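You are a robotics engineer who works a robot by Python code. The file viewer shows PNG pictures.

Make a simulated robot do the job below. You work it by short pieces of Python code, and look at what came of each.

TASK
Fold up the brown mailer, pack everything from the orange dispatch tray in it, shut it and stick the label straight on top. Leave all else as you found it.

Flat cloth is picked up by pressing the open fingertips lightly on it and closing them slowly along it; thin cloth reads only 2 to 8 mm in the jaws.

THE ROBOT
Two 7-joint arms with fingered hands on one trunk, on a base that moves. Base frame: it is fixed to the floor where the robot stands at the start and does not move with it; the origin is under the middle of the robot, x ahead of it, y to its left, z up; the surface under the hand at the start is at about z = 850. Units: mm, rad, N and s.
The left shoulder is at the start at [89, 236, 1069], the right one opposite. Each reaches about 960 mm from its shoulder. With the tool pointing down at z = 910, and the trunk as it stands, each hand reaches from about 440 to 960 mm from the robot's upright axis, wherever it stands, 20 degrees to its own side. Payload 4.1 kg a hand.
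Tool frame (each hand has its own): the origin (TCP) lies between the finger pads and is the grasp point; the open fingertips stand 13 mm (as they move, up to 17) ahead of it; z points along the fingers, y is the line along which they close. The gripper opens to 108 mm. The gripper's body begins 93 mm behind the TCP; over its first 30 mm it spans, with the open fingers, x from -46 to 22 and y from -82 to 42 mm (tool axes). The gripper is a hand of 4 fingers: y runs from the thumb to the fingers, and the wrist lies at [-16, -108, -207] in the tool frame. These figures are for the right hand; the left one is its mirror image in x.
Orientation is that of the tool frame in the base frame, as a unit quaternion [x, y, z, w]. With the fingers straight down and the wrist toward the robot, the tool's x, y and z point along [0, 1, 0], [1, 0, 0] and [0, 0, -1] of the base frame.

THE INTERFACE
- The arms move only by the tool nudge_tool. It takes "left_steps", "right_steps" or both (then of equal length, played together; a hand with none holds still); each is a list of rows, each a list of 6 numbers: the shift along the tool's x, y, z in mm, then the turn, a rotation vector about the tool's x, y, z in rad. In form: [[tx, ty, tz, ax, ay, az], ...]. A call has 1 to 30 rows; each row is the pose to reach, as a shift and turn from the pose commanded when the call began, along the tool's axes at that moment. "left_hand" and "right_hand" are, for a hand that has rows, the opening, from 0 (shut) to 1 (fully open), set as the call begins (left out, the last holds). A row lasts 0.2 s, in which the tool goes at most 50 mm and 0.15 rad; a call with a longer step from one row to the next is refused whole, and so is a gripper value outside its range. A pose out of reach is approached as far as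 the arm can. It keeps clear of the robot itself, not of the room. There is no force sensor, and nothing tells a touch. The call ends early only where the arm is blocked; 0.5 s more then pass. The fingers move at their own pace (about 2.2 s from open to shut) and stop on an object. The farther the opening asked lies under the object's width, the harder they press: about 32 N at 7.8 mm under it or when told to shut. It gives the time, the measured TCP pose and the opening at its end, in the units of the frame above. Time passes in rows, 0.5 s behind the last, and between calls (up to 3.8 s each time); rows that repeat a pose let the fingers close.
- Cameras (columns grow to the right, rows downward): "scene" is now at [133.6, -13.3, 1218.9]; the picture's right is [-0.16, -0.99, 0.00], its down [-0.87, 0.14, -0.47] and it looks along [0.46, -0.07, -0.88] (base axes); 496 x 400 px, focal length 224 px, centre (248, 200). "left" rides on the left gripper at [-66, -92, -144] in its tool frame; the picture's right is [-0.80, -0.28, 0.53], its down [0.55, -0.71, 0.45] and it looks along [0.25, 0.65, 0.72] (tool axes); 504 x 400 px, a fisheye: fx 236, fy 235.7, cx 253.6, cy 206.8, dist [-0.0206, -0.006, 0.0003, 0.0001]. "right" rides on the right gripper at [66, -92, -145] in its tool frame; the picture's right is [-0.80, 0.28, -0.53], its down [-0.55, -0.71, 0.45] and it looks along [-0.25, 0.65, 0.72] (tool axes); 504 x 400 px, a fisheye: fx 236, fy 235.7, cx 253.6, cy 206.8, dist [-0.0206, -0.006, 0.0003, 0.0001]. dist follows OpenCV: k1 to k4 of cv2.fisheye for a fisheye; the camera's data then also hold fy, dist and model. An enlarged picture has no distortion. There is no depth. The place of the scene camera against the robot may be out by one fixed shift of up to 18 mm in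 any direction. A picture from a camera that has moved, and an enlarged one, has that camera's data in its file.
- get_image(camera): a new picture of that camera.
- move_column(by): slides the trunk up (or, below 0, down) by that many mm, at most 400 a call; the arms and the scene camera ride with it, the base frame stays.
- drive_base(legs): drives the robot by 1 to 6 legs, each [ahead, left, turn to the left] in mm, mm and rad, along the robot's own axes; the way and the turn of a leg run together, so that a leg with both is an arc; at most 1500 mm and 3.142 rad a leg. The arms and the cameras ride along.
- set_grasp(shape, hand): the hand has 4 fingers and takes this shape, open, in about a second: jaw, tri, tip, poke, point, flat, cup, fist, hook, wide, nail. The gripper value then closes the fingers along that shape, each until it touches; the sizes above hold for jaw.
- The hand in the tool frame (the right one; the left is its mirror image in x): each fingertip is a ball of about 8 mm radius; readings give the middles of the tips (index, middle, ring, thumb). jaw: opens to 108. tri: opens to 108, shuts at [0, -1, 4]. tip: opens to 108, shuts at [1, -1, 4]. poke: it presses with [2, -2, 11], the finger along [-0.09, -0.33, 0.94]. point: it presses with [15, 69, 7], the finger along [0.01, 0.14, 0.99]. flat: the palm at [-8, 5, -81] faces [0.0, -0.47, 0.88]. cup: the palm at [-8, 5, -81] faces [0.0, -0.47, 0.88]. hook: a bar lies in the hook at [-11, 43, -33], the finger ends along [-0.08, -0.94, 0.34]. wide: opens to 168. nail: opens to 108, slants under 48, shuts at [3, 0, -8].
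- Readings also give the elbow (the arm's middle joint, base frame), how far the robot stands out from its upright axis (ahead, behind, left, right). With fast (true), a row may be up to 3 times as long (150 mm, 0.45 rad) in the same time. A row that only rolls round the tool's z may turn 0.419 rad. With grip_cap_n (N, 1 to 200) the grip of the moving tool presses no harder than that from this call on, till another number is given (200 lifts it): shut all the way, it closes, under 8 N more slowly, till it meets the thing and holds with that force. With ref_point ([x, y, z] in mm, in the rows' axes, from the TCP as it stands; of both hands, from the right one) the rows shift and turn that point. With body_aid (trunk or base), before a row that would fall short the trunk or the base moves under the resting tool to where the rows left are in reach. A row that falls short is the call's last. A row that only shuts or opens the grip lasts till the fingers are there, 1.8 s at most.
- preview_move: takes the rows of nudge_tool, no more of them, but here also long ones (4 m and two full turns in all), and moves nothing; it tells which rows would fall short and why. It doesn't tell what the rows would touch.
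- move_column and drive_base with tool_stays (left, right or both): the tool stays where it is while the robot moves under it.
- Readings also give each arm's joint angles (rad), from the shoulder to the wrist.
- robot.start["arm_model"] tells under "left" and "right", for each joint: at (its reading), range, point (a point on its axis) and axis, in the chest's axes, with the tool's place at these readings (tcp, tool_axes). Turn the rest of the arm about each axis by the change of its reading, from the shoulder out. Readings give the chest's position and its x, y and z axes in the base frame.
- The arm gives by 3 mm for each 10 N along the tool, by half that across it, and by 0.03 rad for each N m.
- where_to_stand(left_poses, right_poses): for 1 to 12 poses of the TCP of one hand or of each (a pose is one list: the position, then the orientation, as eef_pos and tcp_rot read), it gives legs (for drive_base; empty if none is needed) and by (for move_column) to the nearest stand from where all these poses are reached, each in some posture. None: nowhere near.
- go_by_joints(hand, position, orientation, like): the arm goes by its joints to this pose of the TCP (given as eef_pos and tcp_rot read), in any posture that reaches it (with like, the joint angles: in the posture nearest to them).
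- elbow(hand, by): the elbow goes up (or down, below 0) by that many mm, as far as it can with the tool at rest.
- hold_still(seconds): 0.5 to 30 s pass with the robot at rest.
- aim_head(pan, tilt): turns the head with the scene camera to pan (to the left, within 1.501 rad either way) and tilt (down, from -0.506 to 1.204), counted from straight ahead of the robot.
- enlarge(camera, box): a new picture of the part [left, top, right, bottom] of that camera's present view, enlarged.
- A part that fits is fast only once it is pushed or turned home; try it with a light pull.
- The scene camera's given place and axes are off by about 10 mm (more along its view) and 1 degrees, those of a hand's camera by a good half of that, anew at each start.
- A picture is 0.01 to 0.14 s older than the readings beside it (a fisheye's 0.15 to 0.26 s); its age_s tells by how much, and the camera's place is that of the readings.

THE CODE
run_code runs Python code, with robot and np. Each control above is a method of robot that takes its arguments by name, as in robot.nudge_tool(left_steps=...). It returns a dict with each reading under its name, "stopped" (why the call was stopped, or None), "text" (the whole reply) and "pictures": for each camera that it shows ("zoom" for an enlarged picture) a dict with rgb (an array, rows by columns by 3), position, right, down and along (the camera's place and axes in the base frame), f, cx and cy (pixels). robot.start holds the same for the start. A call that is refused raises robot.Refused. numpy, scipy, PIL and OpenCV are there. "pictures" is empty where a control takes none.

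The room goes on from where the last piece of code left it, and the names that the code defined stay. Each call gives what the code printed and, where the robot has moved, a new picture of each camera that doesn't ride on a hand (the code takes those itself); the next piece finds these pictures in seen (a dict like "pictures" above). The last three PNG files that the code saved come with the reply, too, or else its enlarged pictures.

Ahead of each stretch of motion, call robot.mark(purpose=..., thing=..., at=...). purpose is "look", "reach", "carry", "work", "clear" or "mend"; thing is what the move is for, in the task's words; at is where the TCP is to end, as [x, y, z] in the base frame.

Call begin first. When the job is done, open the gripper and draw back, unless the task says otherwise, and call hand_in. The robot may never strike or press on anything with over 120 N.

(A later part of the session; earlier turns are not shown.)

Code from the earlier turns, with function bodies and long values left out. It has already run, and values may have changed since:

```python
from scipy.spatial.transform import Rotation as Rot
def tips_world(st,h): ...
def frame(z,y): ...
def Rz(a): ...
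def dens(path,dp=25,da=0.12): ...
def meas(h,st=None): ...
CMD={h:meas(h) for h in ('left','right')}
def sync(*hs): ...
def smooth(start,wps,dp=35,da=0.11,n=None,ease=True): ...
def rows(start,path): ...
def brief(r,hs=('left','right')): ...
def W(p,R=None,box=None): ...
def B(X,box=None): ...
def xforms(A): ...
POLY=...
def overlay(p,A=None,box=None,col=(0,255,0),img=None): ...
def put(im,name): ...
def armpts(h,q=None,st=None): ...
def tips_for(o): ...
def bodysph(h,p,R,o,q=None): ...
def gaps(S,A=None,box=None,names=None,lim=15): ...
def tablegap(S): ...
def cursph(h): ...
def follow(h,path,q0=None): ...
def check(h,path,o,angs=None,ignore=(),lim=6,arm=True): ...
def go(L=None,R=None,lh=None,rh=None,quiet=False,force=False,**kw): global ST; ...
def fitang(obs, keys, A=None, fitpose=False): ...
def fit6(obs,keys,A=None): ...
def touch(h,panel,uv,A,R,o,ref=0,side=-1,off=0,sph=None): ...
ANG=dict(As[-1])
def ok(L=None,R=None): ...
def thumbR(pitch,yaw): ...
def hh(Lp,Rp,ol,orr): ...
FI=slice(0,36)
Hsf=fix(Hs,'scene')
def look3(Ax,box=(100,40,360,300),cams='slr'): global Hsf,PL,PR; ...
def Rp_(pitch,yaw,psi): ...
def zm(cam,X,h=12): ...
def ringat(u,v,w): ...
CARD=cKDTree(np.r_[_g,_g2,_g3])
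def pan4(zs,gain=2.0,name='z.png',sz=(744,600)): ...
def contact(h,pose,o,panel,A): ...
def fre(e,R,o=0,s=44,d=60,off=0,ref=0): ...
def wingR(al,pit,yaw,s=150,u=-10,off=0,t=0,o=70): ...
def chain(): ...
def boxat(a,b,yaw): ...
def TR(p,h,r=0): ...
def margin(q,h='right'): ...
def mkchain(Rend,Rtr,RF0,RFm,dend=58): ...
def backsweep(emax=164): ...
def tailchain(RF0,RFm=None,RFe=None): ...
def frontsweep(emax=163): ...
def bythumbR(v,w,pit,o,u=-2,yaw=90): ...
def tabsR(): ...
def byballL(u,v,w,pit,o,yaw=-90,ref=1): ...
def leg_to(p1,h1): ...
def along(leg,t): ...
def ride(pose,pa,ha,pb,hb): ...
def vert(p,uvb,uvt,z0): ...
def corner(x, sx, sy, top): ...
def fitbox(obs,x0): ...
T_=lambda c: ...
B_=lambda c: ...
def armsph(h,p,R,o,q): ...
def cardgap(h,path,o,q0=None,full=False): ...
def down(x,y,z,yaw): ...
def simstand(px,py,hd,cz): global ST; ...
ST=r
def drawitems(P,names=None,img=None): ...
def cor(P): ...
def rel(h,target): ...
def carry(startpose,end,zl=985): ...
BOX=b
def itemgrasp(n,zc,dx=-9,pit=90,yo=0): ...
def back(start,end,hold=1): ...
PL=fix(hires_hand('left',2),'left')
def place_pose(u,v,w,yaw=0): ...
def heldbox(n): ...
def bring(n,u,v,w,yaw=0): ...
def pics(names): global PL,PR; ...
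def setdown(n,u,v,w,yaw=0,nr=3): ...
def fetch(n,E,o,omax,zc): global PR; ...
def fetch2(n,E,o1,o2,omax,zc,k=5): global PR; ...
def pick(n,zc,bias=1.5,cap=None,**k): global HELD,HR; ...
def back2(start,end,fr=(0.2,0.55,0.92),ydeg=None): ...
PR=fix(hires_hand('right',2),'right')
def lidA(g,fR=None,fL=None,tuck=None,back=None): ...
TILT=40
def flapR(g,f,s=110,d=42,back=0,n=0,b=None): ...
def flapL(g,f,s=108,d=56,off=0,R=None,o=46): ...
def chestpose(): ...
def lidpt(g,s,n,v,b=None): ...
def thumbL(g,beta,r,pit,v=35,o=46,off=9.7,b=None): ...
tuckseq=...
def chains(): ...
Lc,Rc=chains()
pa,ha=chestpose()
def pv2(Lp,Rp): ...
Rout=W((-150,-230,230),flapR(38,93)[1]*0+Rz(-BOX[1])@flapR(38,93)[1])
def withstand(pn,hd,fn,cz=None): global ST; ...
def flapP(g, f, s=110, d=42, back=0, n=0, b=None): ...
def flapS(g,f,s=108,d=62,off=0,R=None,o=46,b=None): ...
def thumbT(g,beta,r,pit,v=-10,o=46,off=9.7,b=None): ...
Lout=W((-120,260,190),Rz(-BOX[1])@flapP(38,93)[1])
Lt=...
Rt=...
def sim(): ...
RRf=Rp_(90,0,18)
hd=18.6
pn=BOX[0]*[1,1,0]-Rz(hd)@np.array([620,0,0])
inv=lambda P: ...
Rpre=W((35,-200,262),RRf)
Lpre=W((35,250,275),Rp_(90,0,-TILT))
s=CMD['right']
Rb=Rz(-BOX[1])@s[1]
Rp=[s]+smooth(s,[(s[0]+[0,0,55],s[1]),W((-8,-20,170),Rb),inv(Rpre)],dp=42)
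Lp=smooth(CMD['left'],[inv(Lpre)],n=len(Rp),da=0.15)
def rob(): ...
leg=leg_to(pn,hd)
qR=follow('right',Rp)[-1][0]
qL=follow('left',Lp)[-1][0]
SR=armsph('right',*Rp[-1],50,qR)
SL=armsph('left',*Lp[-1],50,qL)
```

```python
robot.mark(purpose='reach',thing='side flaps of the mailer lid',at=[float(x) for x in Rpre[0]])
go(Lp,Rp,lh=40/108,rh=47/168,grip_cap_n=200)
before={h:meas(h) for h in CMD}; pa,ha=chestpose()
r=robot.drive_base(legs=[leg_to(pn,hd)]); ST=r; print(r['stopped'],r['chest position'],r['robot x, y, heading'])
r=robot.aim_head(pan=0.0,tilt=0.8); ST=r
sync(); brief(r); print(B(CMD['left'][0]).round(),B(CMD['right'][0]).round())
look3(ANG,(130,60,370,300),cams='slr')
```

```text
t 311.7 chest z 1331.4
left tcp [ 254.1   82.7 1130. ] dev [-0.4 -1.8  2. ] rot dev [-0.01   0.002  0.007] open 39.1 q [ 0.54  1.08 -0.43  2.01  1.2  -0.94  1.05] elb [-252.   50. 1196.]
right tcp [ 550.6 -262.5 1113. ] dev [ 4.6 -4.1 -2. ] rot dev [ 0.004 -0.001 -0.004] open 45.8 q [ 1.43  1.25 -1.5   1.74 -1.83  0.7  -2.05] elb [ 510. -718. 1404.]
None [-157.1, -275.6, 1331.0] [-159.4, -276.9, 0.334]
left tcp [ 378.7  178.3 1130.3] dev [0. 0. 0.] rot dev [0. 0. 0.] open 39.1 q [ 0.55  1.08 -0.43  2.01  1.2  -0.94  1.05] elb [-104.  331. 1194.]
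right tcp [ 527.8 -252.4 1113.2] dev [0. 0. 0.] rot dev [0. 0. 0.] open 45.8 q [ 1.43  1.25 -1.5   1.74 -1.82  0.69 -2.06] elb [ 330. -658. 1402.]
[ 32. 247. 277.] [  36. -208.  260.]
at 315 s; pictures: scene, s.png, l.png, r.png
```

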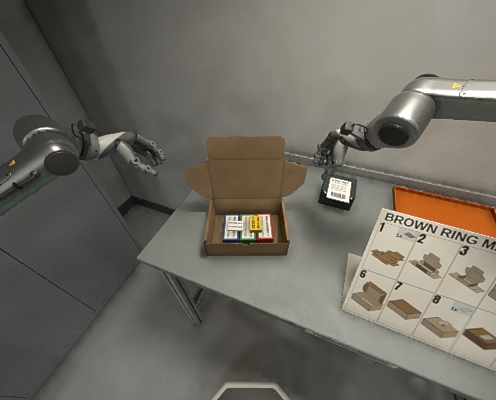

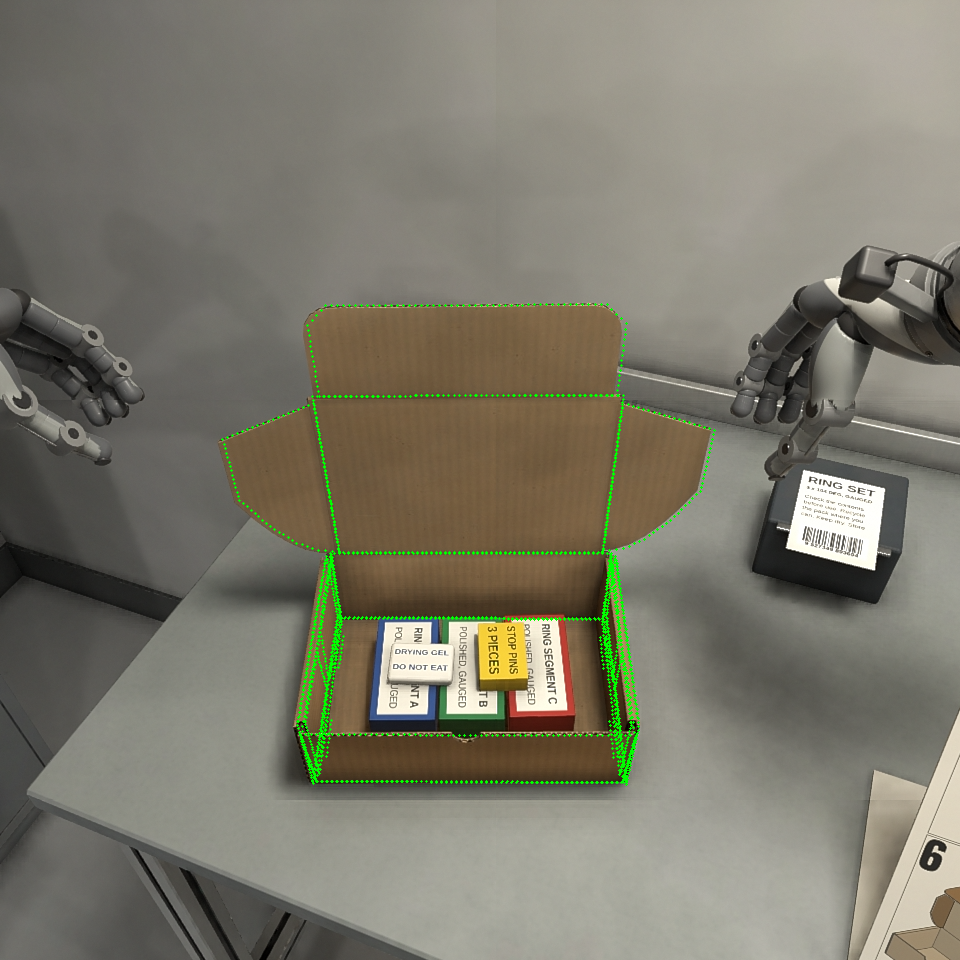

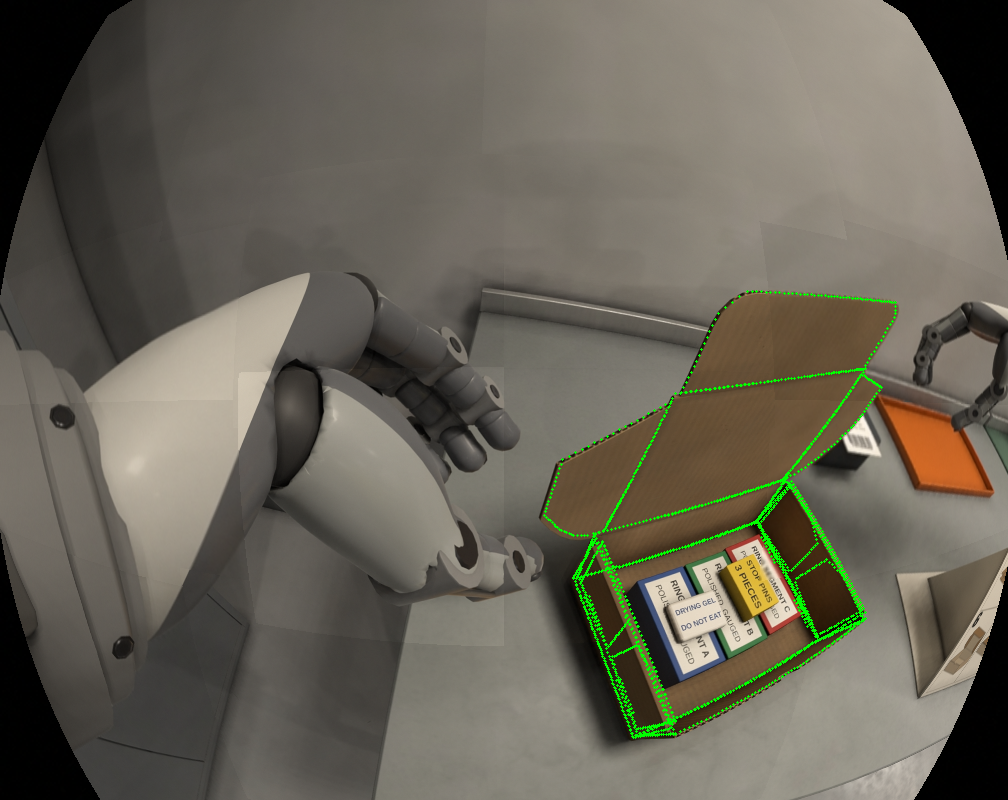

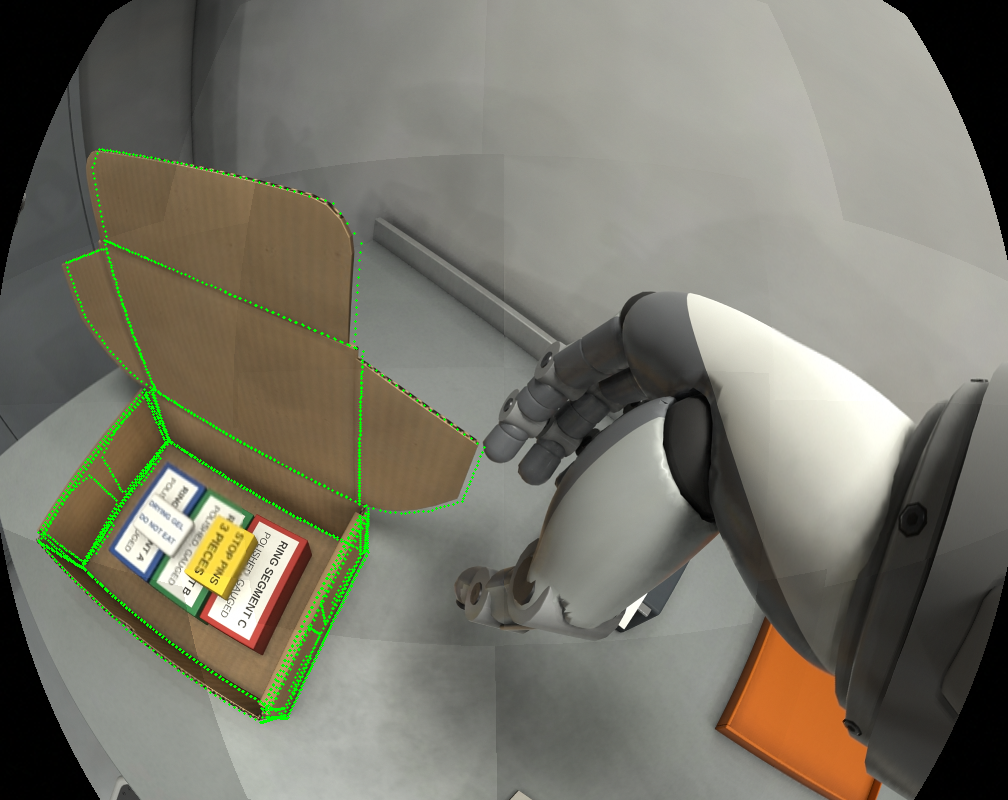

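```python
import inspect
print({k:np.round(v).tolist() for k,v in POLY.items() if k in('lid','tuck','fL','fR','front','back')})
look3(ANG,(130,60,370,300),'slr')
```

```text
{'front': [[-87, -125], [-169, -125], [-169, 125], [-87, 125]], 'back': [[87, -125], [169, -125], [169, 125], [87, 125]], 'lid': [[170, -117], [339, -117], [339, 117], [170, 117]], 'tuck': [[339, -112], [400, -112], [415, -97], [415, 97], [400, 112], [339, 112]], 'fL': [[171.0, 117.0], [175.0, 135.0], [187.0, 152.0], [210.0, 171.0], [243.0, 190.0], [306.0, 190.0], [332.0, 117.0]], 'fR': [[171.0, -117.0], [175.0, -135.0], [187.0, -152.0], [210.0, -171.0], [243.0, -190.0], [306.0, -190.0], [332.0, -117.0]]}
at 315 s; pictures: s.png, l.png, r.png
```

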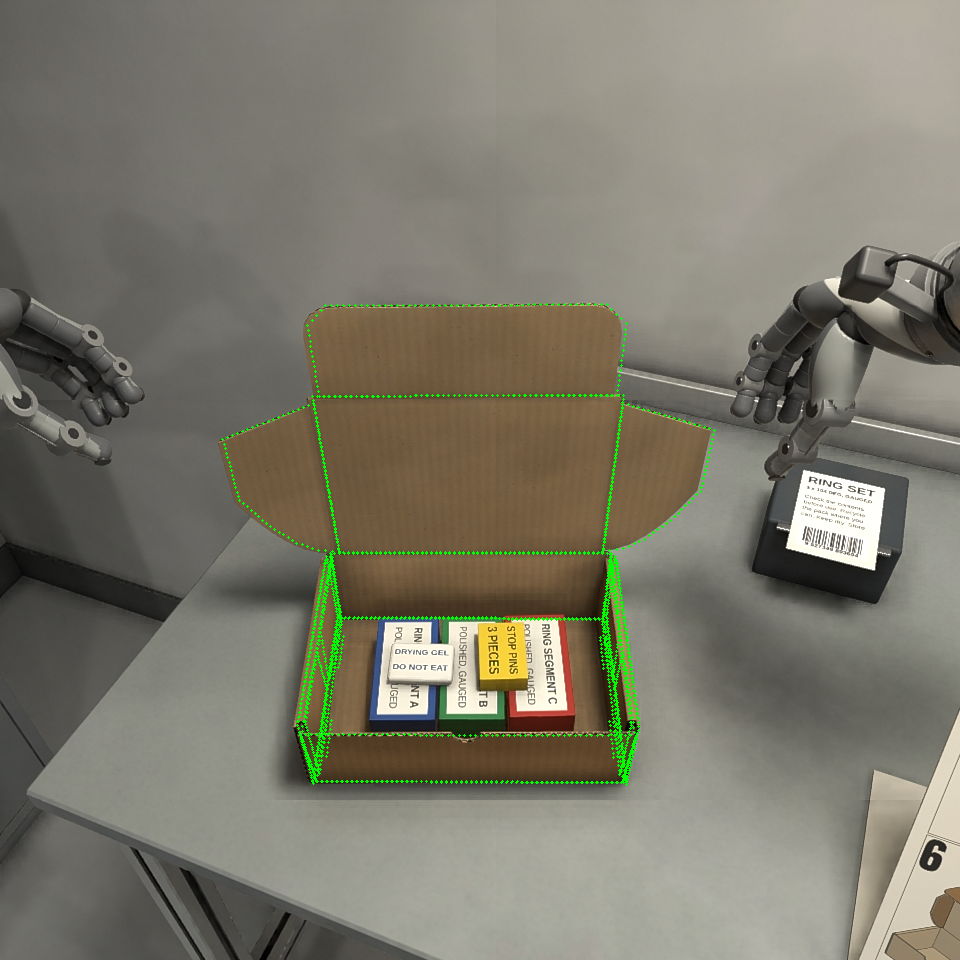

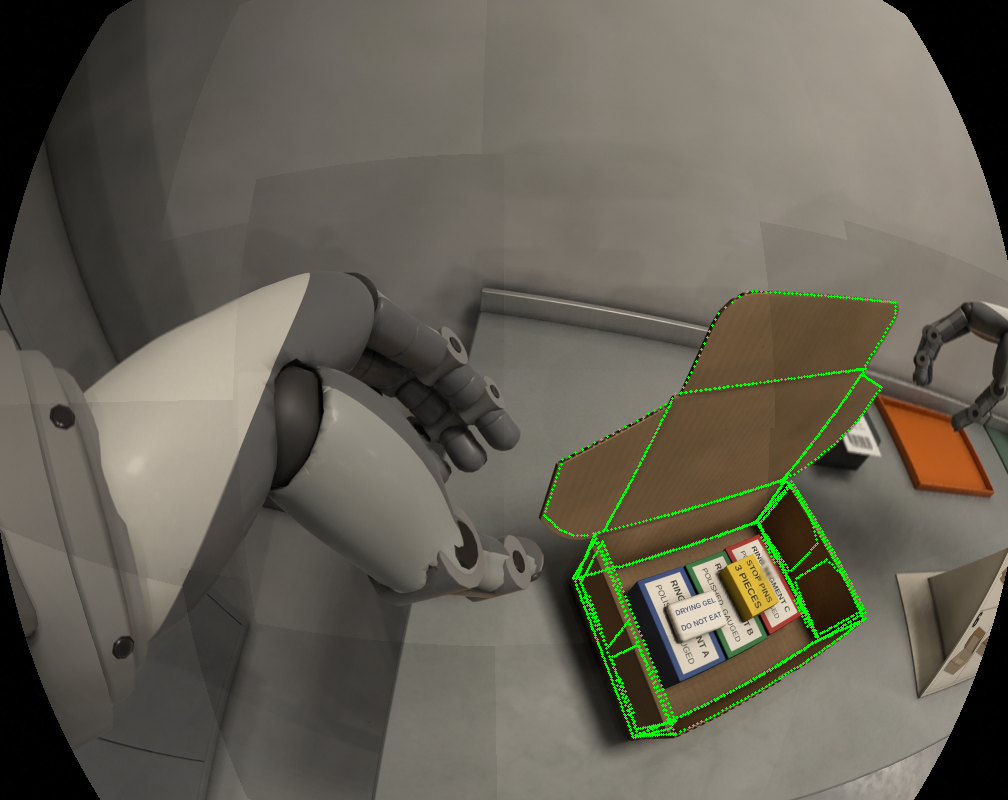

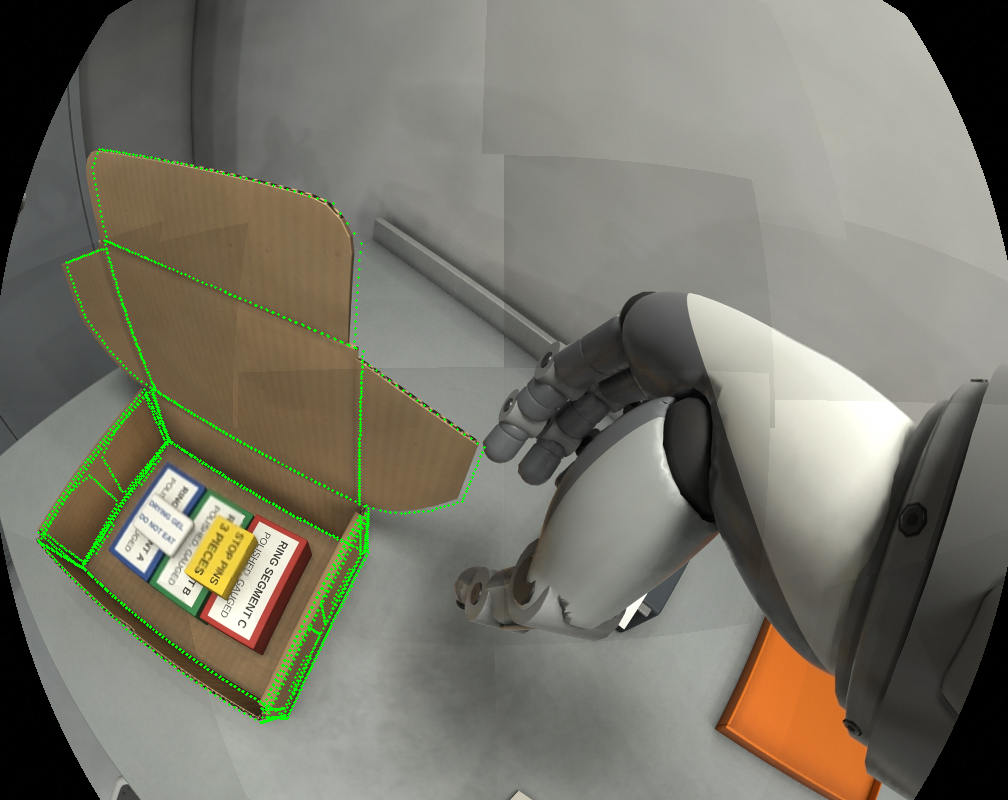

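```python
def bp(P): return B(P[0]).round(1)
print('L', bp(flapP(0,8,back=60)), bp(flapP(0,8)), bp(flapP(-3,50)), bp(flapP(-3,93)), bp(flapP(38,93)))
print('R', bp(flapS(0,0,d=66,off=12)), bp(flapS(0,0,d=66)), bp(flapS(-3,50,d=66)), bp(flapS(-3,93,d=66)), bp(flapS(38,93)))
Lp=smooth(CMD['left'],[flapP(0,8,back=60),flapP(0,8)],dp=30)
Rp=smooth(CMD['right'],[W((78,-212,250),RRf),flapS(0,0,d=66,off=12)],dp=25)
print(len(Lp),len(Rp))
check('left',Lp,39,lim=20); check('right',Rp,46,lim=20)
for P in Rp: print(bp(P), B(P[0]+tips_for(46)@P[1].T).round().tolist())
for P in Lp: print(bp(P), B(P[0]+(tips_for(39)*[-1,1,1])@P[1].T).round().tolist())
print(cardgap('right',Rp,46))
```

```text
L [ 83.7 196.8 237.4] [ 89.1 158.6 191.4] [ 68.5 144.  193. ] [ 58.8 114.8 193.5] [-14.5 114.8 142.7]
R [  85.4 -174.8  196.4] [  73.4 -174.8  196.4] [  34.3 -168.9  198.1] [   2.7 -132.5  199.8] [ -60.7 -132.9  134.9]
6 6
left 6 rows; tight: {'fL': (14.3, 36, 3)} | q end [ 0.6   0.76 -0.62  1.83  0.74 -0.92  1.26] elbow y 267.0 327.0
right 6 rows; tight: {'fR': (10.4, 0, 3)} | q end [ 1.37  1.05 -1.52  1.52 -1.88  0.63 -2.06] elbow y -653.0 -598.0
[  47.  -211.   259.7] [[78.0, -201.0, 258.0], [78.0, -219.0, 253.0], [78.0, -237.0, 251.0], [16.0, -213.0, 256.0]]
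[  68.5 -214.1  255.6] [[99.0, -204.0, 254.0], [99.0, -222.0, 249.0], [99.0, -241.0, 247.0], [38.0, -216.0, 252.0]]
[  80.  -205.8  241.9] [[111.0, -196.0, 241.0], [111.0, -214.0, 235.0], [111.0, -232.0, 233.0], [49.0, -207.0, 238.0]]
[  83.1 -193.4  223.8] [[114.0, -184.0, 222.0], [114.0, -202.0, 217.0], [114.0, -220.0, 215.0], [53.0, -195.0, 220.0]]
[  85.  -181.   205.5] [[116.0, -171.0, 204.0], [116.0, -189.0, 199.0], [116.0, -208.0, 197.0], [54.0, -183.0, 202.0]]
[  85.4 -174.8  196.4] [[116.0, -165.0, 195.0], [116.0, -183.0, 189.0], [116.0, -201.0, 188.0], [55.0, -176.0, 193.0]]
[ 43.8 239.6 272.8] [[71.0, 231.0, 275.0], [70.0, 246.0, 263.0], [70.0, 262.0, 254.0], [17.0, 238.0, 269.0]]
[ 64.1 222.8 261. ] [[92.0, 216.0, 263.0], [90.0, 230.0, 251.0], [89.0, 247.0, 243.0], [37.0, 220.0, 258.0]]
[ 79.6 204.5 245.1] [[107.0, 199.0, 248.0], [106.0, 213.0, 236.0], [103.0, 229.0, 227.0], [53.0, 201.0, 242.0]]
[ 87.6 185.5 225.1] [[116.0, 180.0, 228.0], [114.0, 194.0, 215.0], [111.0, 211.0, 207.0], [61.0, 181.0, 221.0]]
[ 90.  167.3 202.9] [[118.0, 161.0, 205.0], [116.0, 176.0, 193.0], [114.0, 192.0, 185.0], [63.0, 163.0, 199.0]]
[ 89.1 158.6 191.4] [[117.0, 153.0, 194.0], [115.0, 167.0, 182.0], [113.0, 184.0, 173.0], [63.0, 154.0, 188.0]]
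[131. 143. 141. 129. 119. 114.]
at 315 s; pictures: none, as the robot has not moved
```

```python
robot.mark(purpose='reach',thing='lid flaps of the mailer',at=flapP(0,8)[0].round().tolist())
go(Lp,Rp)
for h in ('left','right'): print(h,'off',(B(meas(h)[0])-B(CMD[h][0])).round(1), Rot.from_matrix(meas(h)[1]@CMD[h][1].T).as_rotvec(degrees=True).round(1))
look3(ANG,(130,60,370,300),'slr')
```

```text
t 317.4 chest z 1330.7
left tcp [ 461.4  110.9 1043.1] dev [ 0.7 -1.4 -1.3] rot dev [-0.002 -0.002 -0.006] open 39.1 q [ 0.59  0.76 -0.6   1.84  0.74 -0.93  1.25] elb [ -29.  262. 1116.]
right tcp [ 564.6 -204.4 1050.6] dev [0.9 0.3 1.2] rot dev [0.004 0.002 0.002] open 45.8 q [ 1.36  1.05 -1.51  1.53 -1.89  0.64 -2.05] elb [ 360. -602. 1362.]
left off [ 0.2 -1.6 -1.3] [-0.1 -0.1 -0.3]
right off [1.  0.  1.2] [0.2 0.1 0.1]
at 317 s; pictures: scene, s.png, l.png, r.png
```

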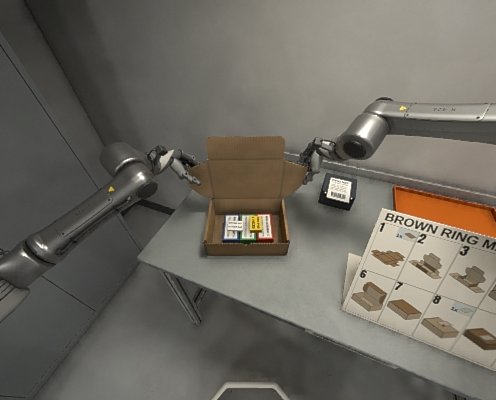

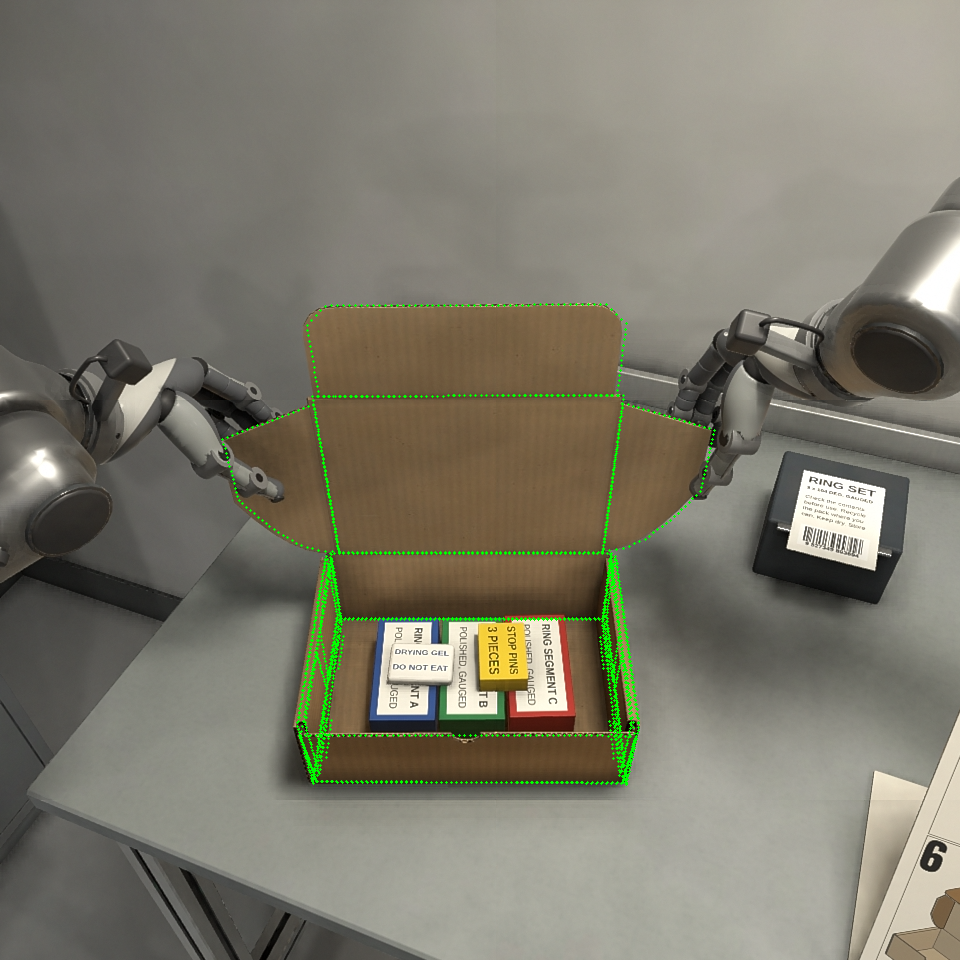

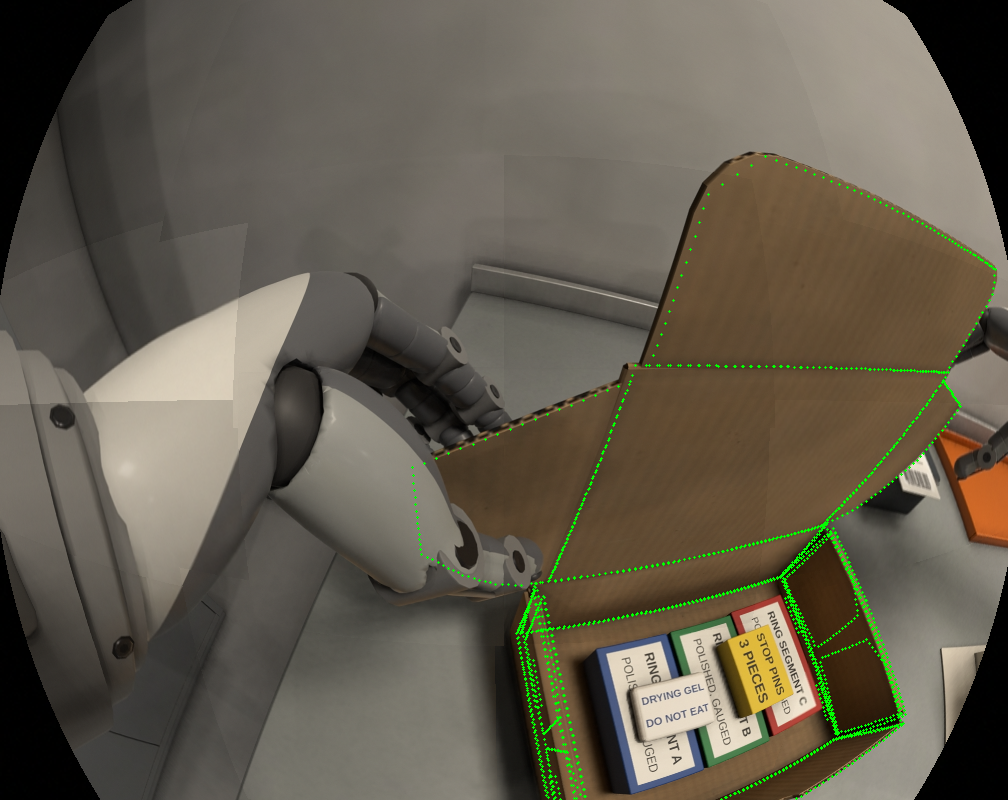

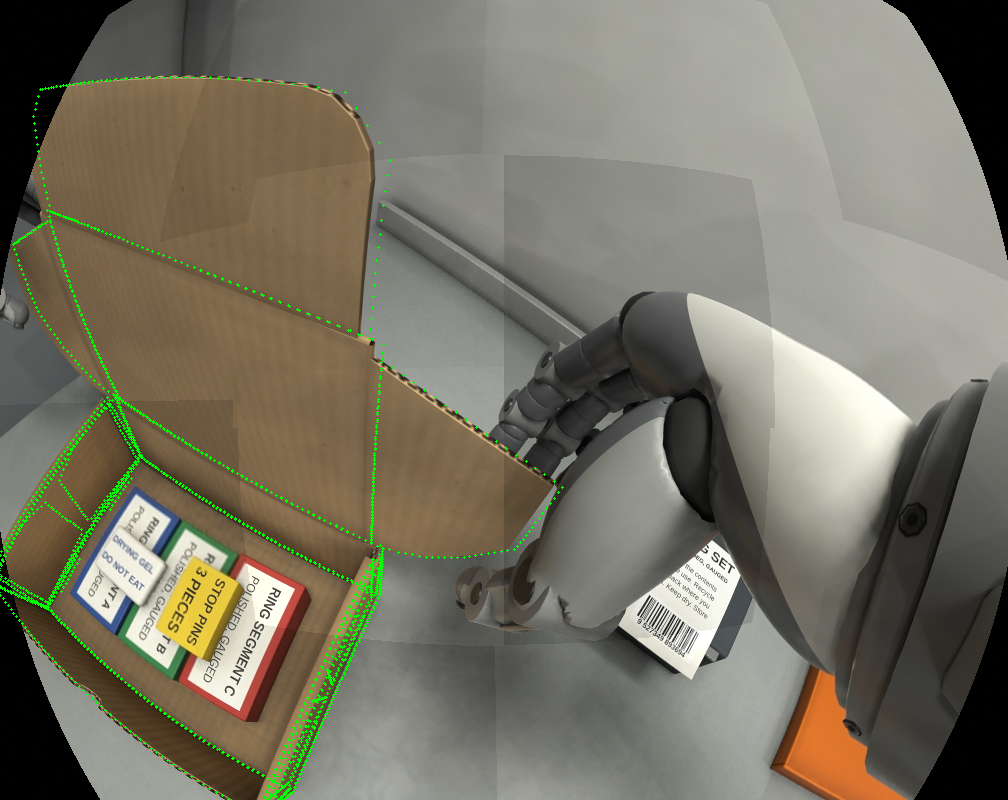

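```python
obs=[(PL,'lid',(339,117),(626,365)),(PL,'lid',(169.5,117),(548,581)),(PL,'fR',(306,-190),(960,405)),
     (PR,'lid',(339,-117),(375,341)),(PR,'fR',(306,-190),(555,484)),(PR,'fR',(332,-117),(373,359)),(PR,'lid',(169.5,-117),(371,544)),
     (Hsf,'fR',(306,-190),(712,430)),(Hsf,'fL',(306,190),(219,440)),(Hsf,'lid',(339,117),(313,396)),(Hsf,'lid',(339,-117),(622,395)),
     (Hsf,'base',(-87,128),(311,783)),(Hsf,'base',(-87,-128),(627,783))]
a,b=fitang(obs,['lid','fR','fL'],fitpose=True); print(B(b[0]).round(1))
for P,nm in ((PL,'l'),(PR,'r')): put(overlay(P,a,b),nm+'.png')
```

```text
{'lid': np.float64(5.5), 'fR': np.float64(-0.2), 'fL': np.float64(8.7)} [425.5 -64.3 853. ] 18.5 res [ 3.  1. -3.  1. -1.  1.  2.  2.  1. -0.  3. -1. -3. -2. -1.  0.  1.  0. -4.  0. -1.  1. -2. -0. -3.  2.]
[-0.6  2.5  0. ]
at 317 s; pictures: l.png, r.png
```

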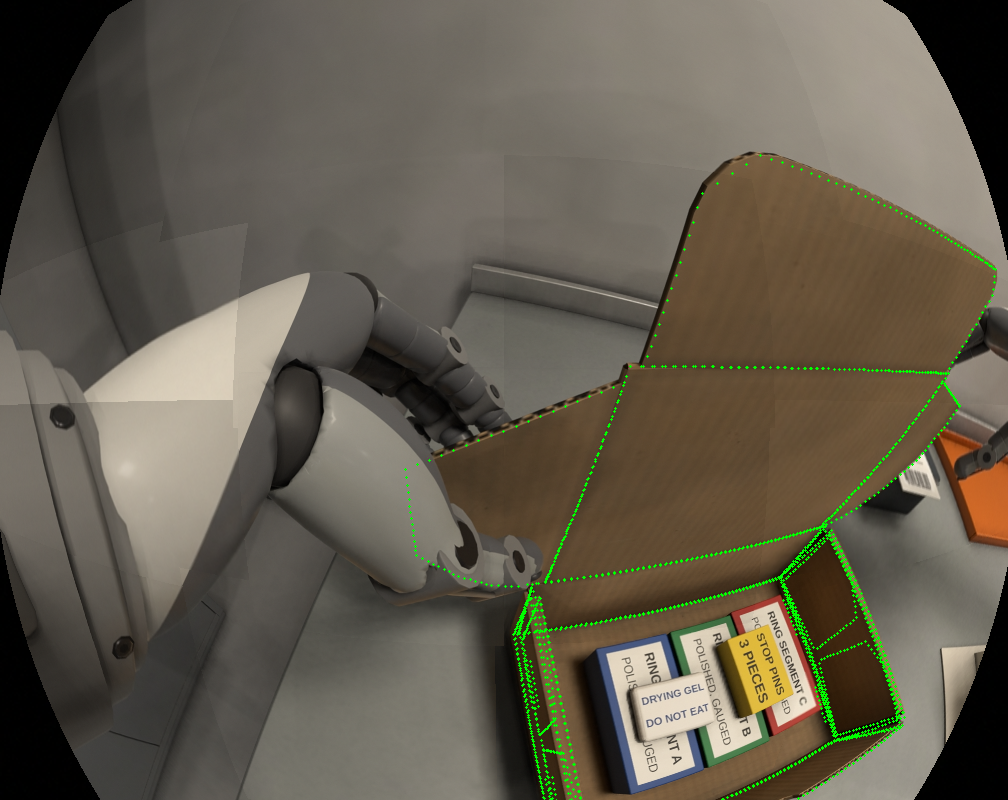

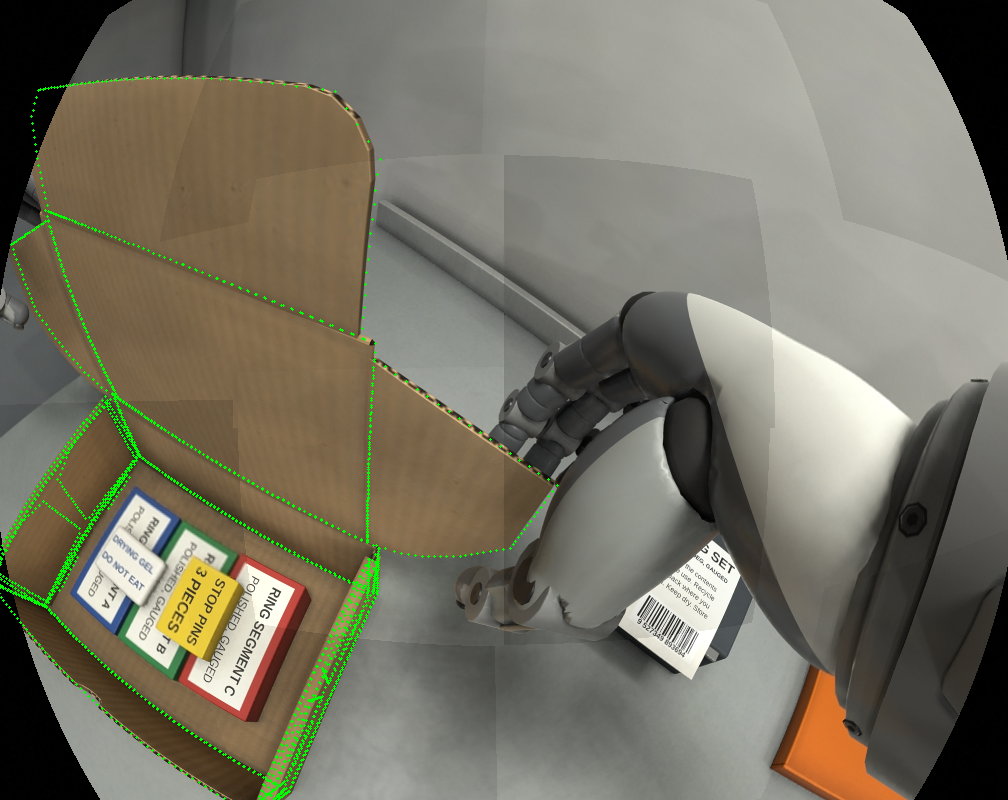

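```python
BOX=[np.array([425.7,-64.5,853.]),18.55]
offL=meas('left')[0]-CMD['left'][0]; offR=meas('right')[0]-CMD['right'][0]
def oL(P): return (P[0]-offL,P[1])
def oR(P): return (P[0]-offR,P[1])
L1=[oL(flapP(0,8.5))]*5; R1=smooth(CMD['right'],[oR(flapS(0,0,d=66,off=1))],n=5)
fs=np.linspace(0,50,9)[1:]
L2=[oL(flapP(-3*f/50,8.5+(50-8.5)*f/50)) for f in fs]; R2=[oR(flapS(-3*f/50,f,d=66)) for f in fs]
print(ok(L1+L2,R1+R2))
check('left',L2,0,angs=[lidA(-3*f/50,fR=f,fL=8.5+(50-8.5)*f/50) for f in fs],ignore=('fL',),lim=15)
check('right',R2,46,angs=[lidA(-3*f/50,fR=f,fL=8.5+(50-8.5)*f/50) for f in fs],lim=15)
robot.mark(purpose='work',thing='lid flaps of the mailer',at=flapP(-3,93)[0].round().tolist())
go(L1,R1,lh=0.0)
go(L2,R2)
ANG=lidA(-3,fR=50,fL=50)
for h in ('left','right'): print(h,'off',(B(meas(h)[0])-B(CMD[h][0])).round(1), Rot.from_matrix(meas(h)[1]@CMD[h][1].T).as_rotvec(degrees=True).round(1))
look3(ANG,(130,60,370,300),'slr')
```

```text
OK
left 8 rows; tight: {} | q end [ 0.54  0.45 -0.63  1.94 -0.   -1.56  1.91] elbow y 170.0 256.0
right 8 rows; tight: {'fR': (-1.0, 0, 0)} | q end [ 1.36  1.11 -1.49  1.74 -2.06  0.71 -1.84] elbow y -622.0 -608.0
t 318.9 chest z 1330.7
left tcp [ 459.4  114.6 1042.4] dev [ 0.8 -0.8 -3.3] rot dev [-0.002 -0.    -0.004] open 3.3 q [ 0.59  0.76 -0.6   1.85  0.74 -0.93  1.25] elb [ -32.  267. 1113.]
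right tcp [ 552.5 -206.5 1048.6] dev [1.6 0.3 0.4] rot dev [ 0.004 -0.001  0.004] open 45.8 q [ 1.36  1.07 -1.5   1.58 -1.94  0.65 -1.99] elb [ 359. -610. 1362.]
t 321.0 chest z 1330.8
left tcp [ 444.9   95.3 1045.9] dev [ 0.8  0.1 -1.4] rot dev [ 0.002 -0.002 -0.003] open 0.0 q [ 0.54  0.45 -0.63  1.95 -0.01 -1.56  1.91] elb [   0.  166. 1044.]
right tcp [ 513.5 -216.1 1050.3] dev [ 2.4 -2.   0.4] rot dev [ 0.004 -0.     0.001] open 47.2 q [ 1.36  1.12 -1.49  1.74 -2.06  0.7  -1.83] elb [ 353. -626. 1371.]
left off [ 0.7 -0.2 -1.4] [ 0.1 -0.1 -0.2]
right off [ 1.7 -2.7  0.4] [ 0.2 -0.   0.1]
at 321 s; pictures: scene, s.png, l.png, r.png
```

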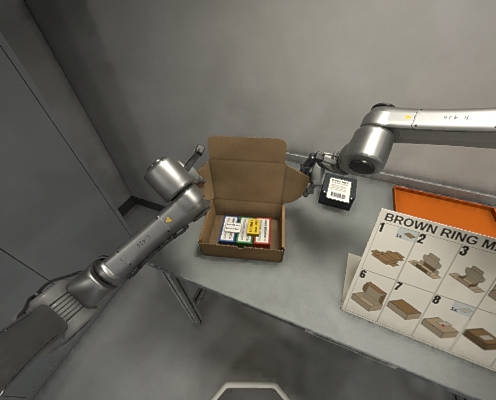

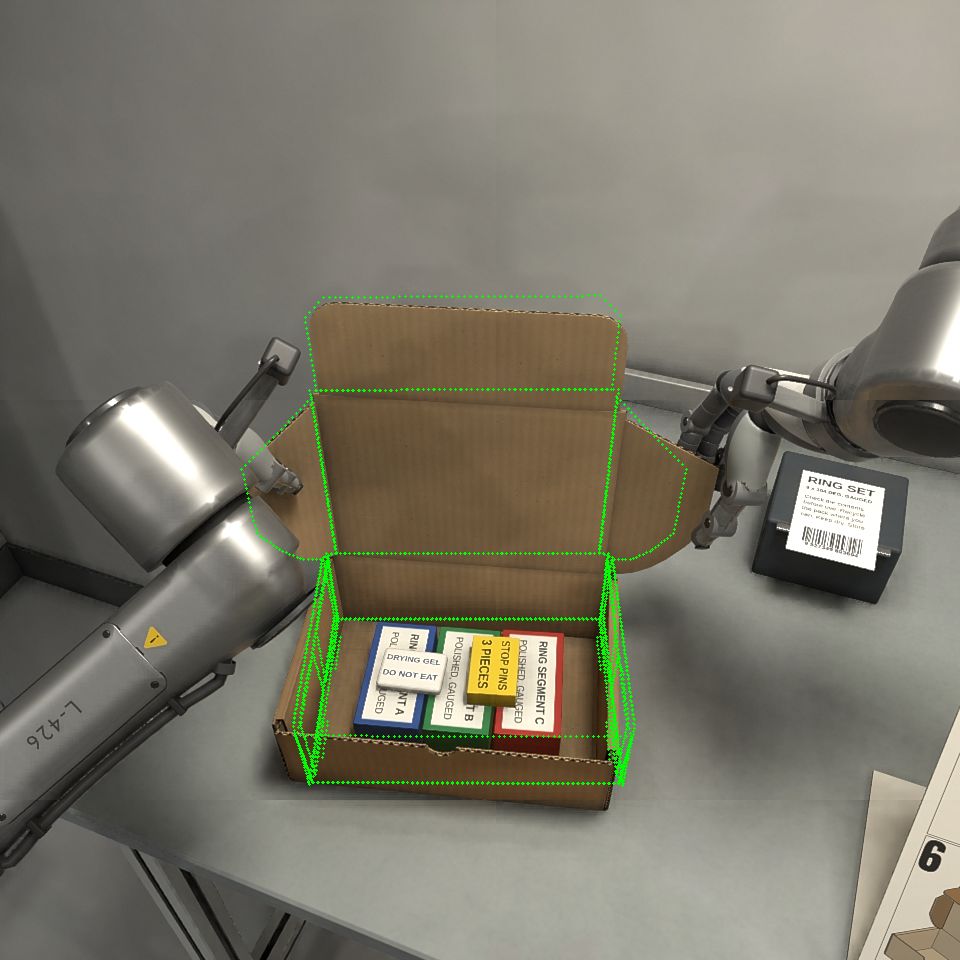

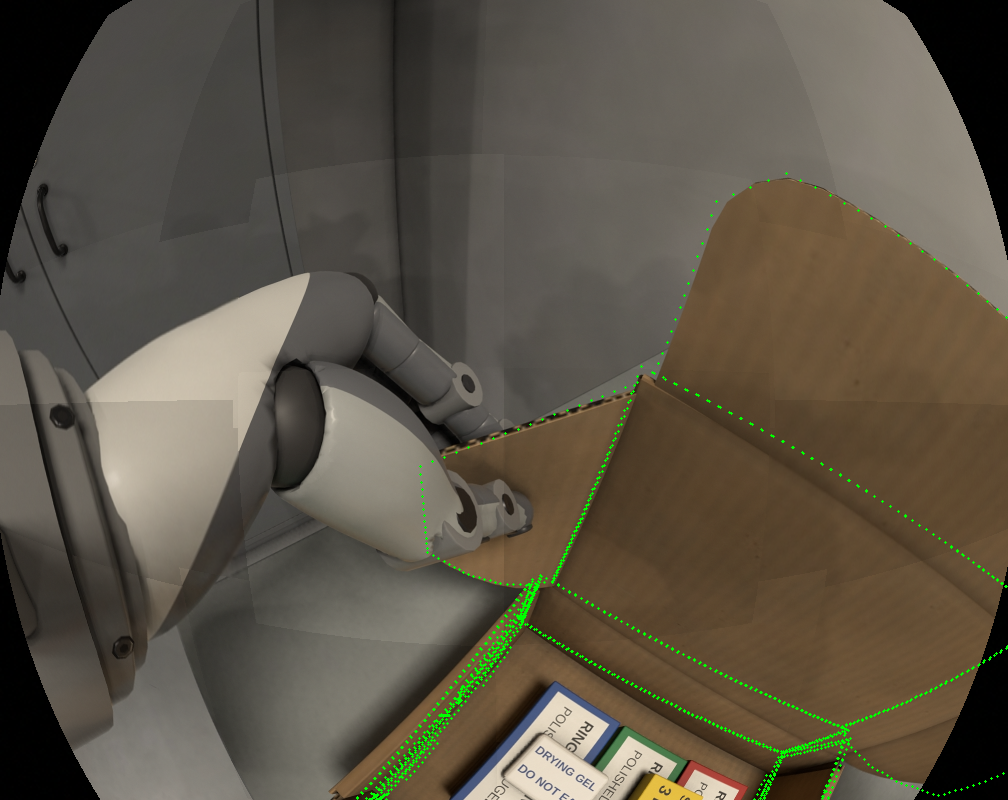

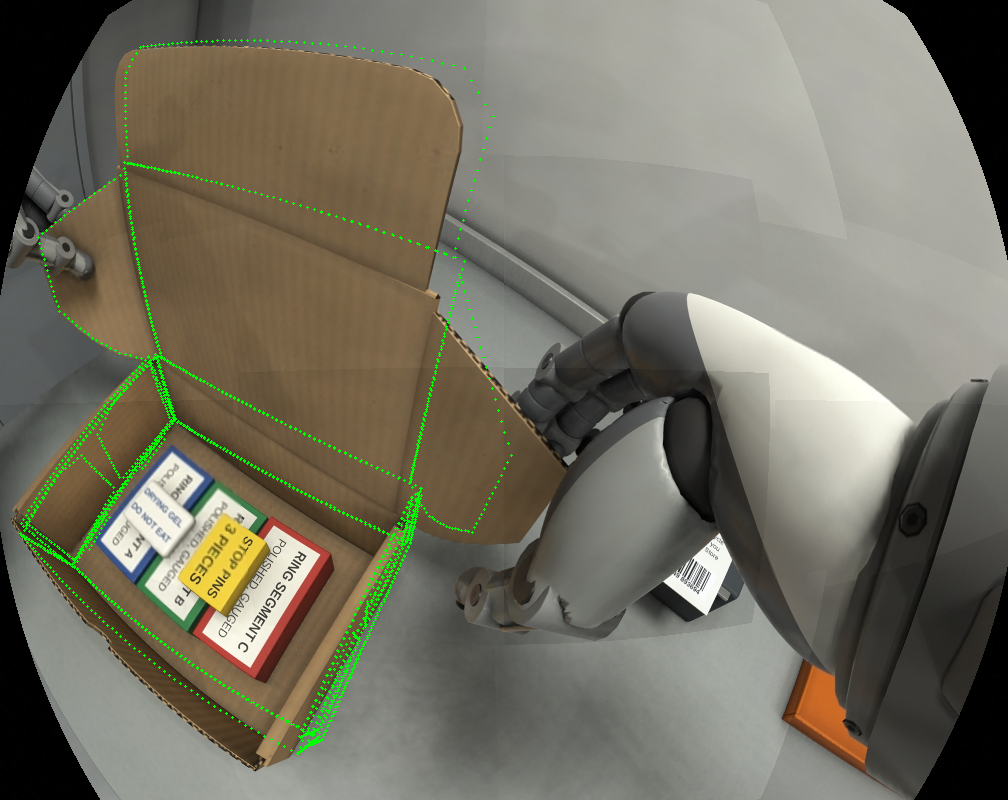

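```python
obs=[(PL,'lid',(339,117),(641,376)),(PL,'lid',(169.5,117),(555,583)),
     (PR,'lid',(339,-117),(440,294)),(PR,'fR',(306,-190),(568,466)),(PR,'fR',(332,-117),(437,313)),(PR,'fR',(243,-190),(520,543)),(PR,'fL',(306,190),(38,236)),(PR,'fL',(243,190),(60,310)),(PR,'lid',(339,117),(123,165)),
     (Hsf,'lid',(339,117),(315,394)),(Hsf,'lid',(339,-117),(624,409)),(Hsf,'fR',(306,-190),(718,463)),
     (Hsf,'base',(-87,128),(289,780)),(Hsf,'base',(-87,-128),(609,809))]
a,b=fit6(obs,['lid','fR','fL'],ANG)
a,b=fitang(obs,['lid','fR','fL'],fitpose=True); print(B(b[0]).round(1))
for P,nm in ((Hsf,'s'),(PR,'r')): put(overlay(P,a,b),nm+'.png')
tp=tips_world(ST,'right'); T=xforms(a)['fR']; print('R tips in flap frame',((B(tp,b)-T[:3,3])@T[:3,:3]).round(1))
tp=tips_world(ST,'left'); T=xforms(a)['fL']; print('L tips in flap frame',((B(tp,b)-T[:3,3])@T[:3,:3]).round(1))
print(gaps(cursph('right'),a,b), gaps(cursph('left'),a,b))
```

```text
{'lid': 6.7, 'fR': 14.6, 'fL': 50.1} xy [408.  -62.5] yaw 13.0 dz,pitch,roll [ 5.3  3.  -0.3] res [ 1.  0. -0.  1.  1. -0.  2.  4.  0. -5.  1. -3.  1.  2.  2. -0. -2.  1. -3. -0. -1.  1. -3.  3. -2.  1. -2.  1.]
{'lid': np.float64(3.8), 'fR': np.float64(14.3), 'fL': np.float64(50.2)} [412.2 -60.6 853. ] 13.16 res [ 2. -0. -1.  0.  1.  1.  2.  4.  1. -3.  1. -4.  1.  2.  1. -1. -2.  0. -3. -1. -1.  1. -3.  3.  1.  2. -4.  2.]
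[-11.5   8.    0. ]
R tips in flap frame [[ 285.1 -161.5   -6.2]
 [ 278.1 -178.5  -13. ]
 [ 277.  -194.9  -20.4]
 [ 279.5 -194.    48.9]]
L tips in flap frame [[283.  148.9  -6.5]
 [271.5 164.9  -7.1]
 [262.2 178.1  -8.1]
 [278.6 154.4   7.4]]
{'fR': (-3.0, 0)} {'fL': (-4.0, 24)}
at 321 s; pictures: s.png, r.png
```

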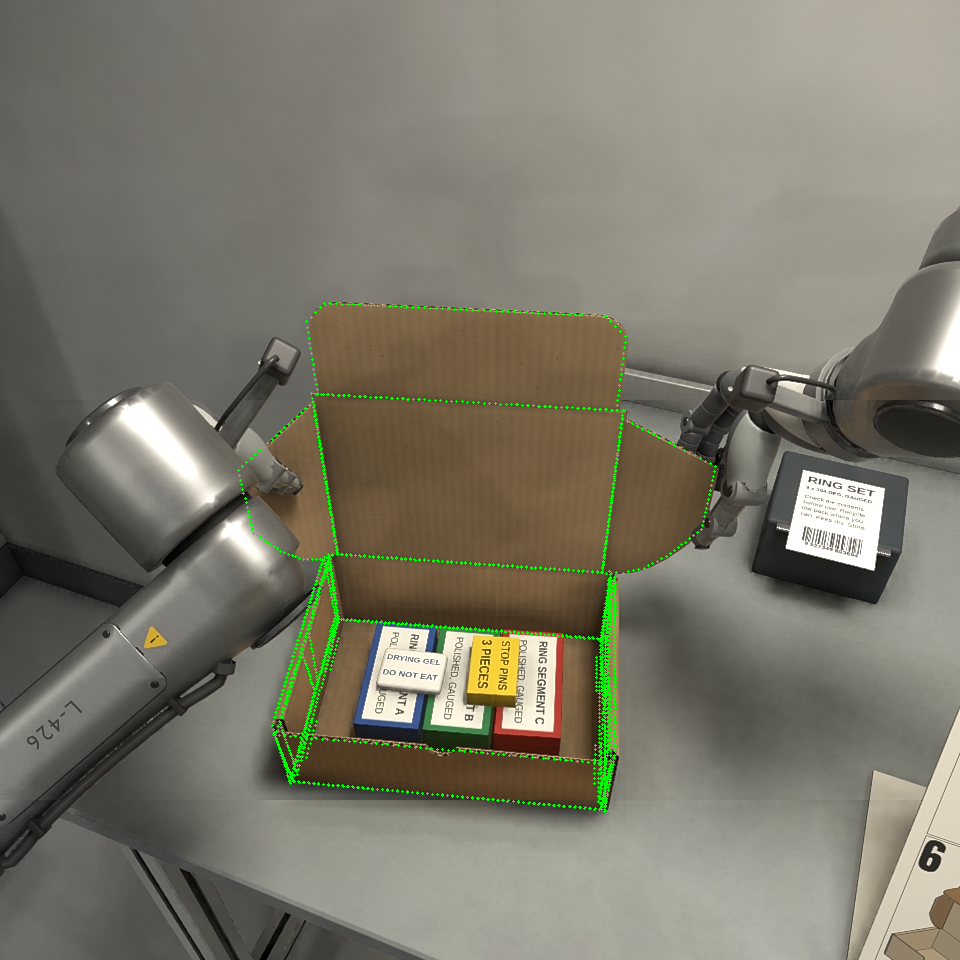

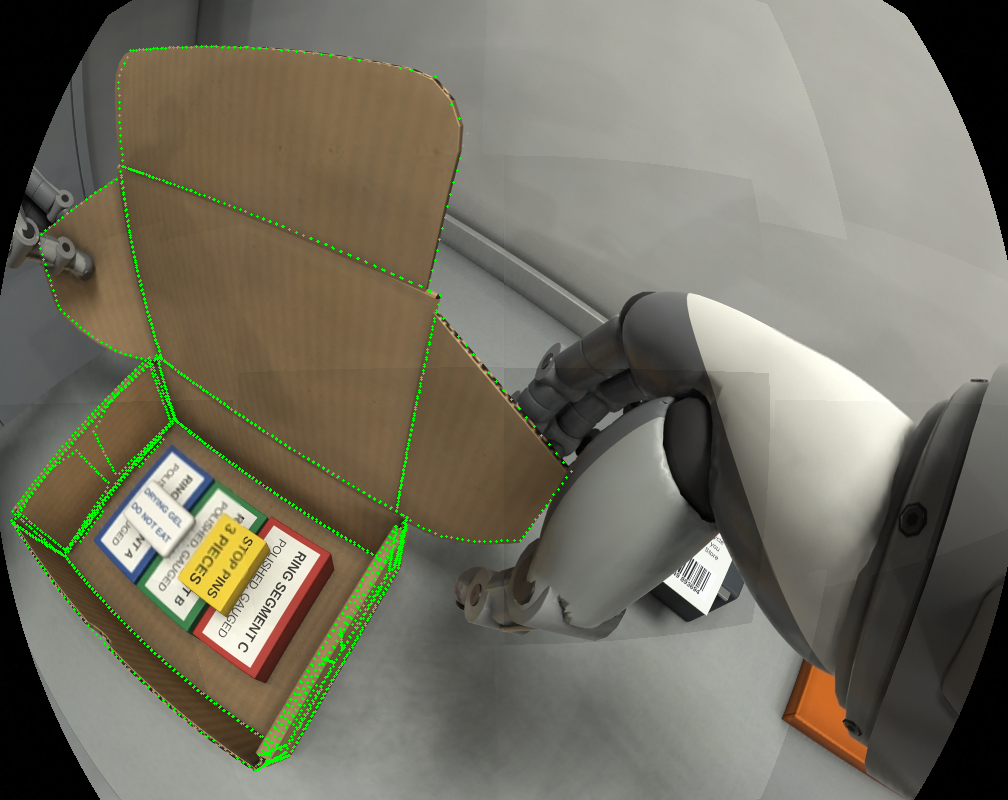

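```python
BOX0=BOX; BOX=[b[0].copy(),float(b[1])]; ANG=dict(a)
zs=[zm('scene',W((-87,-110,10)),22),zm('scene',W((-87,110,10)),22),zm('right',W((-60,-128,20)),45),zm('right',W((70,-128,50)),45)]
ims=[]
for z in zs:
    q=dict(z); q['rgb']=overlay(z,ANG); ims.append(q)
pan4(ims,1.4)
```

```text
at 321 s; pictures: z.png
```

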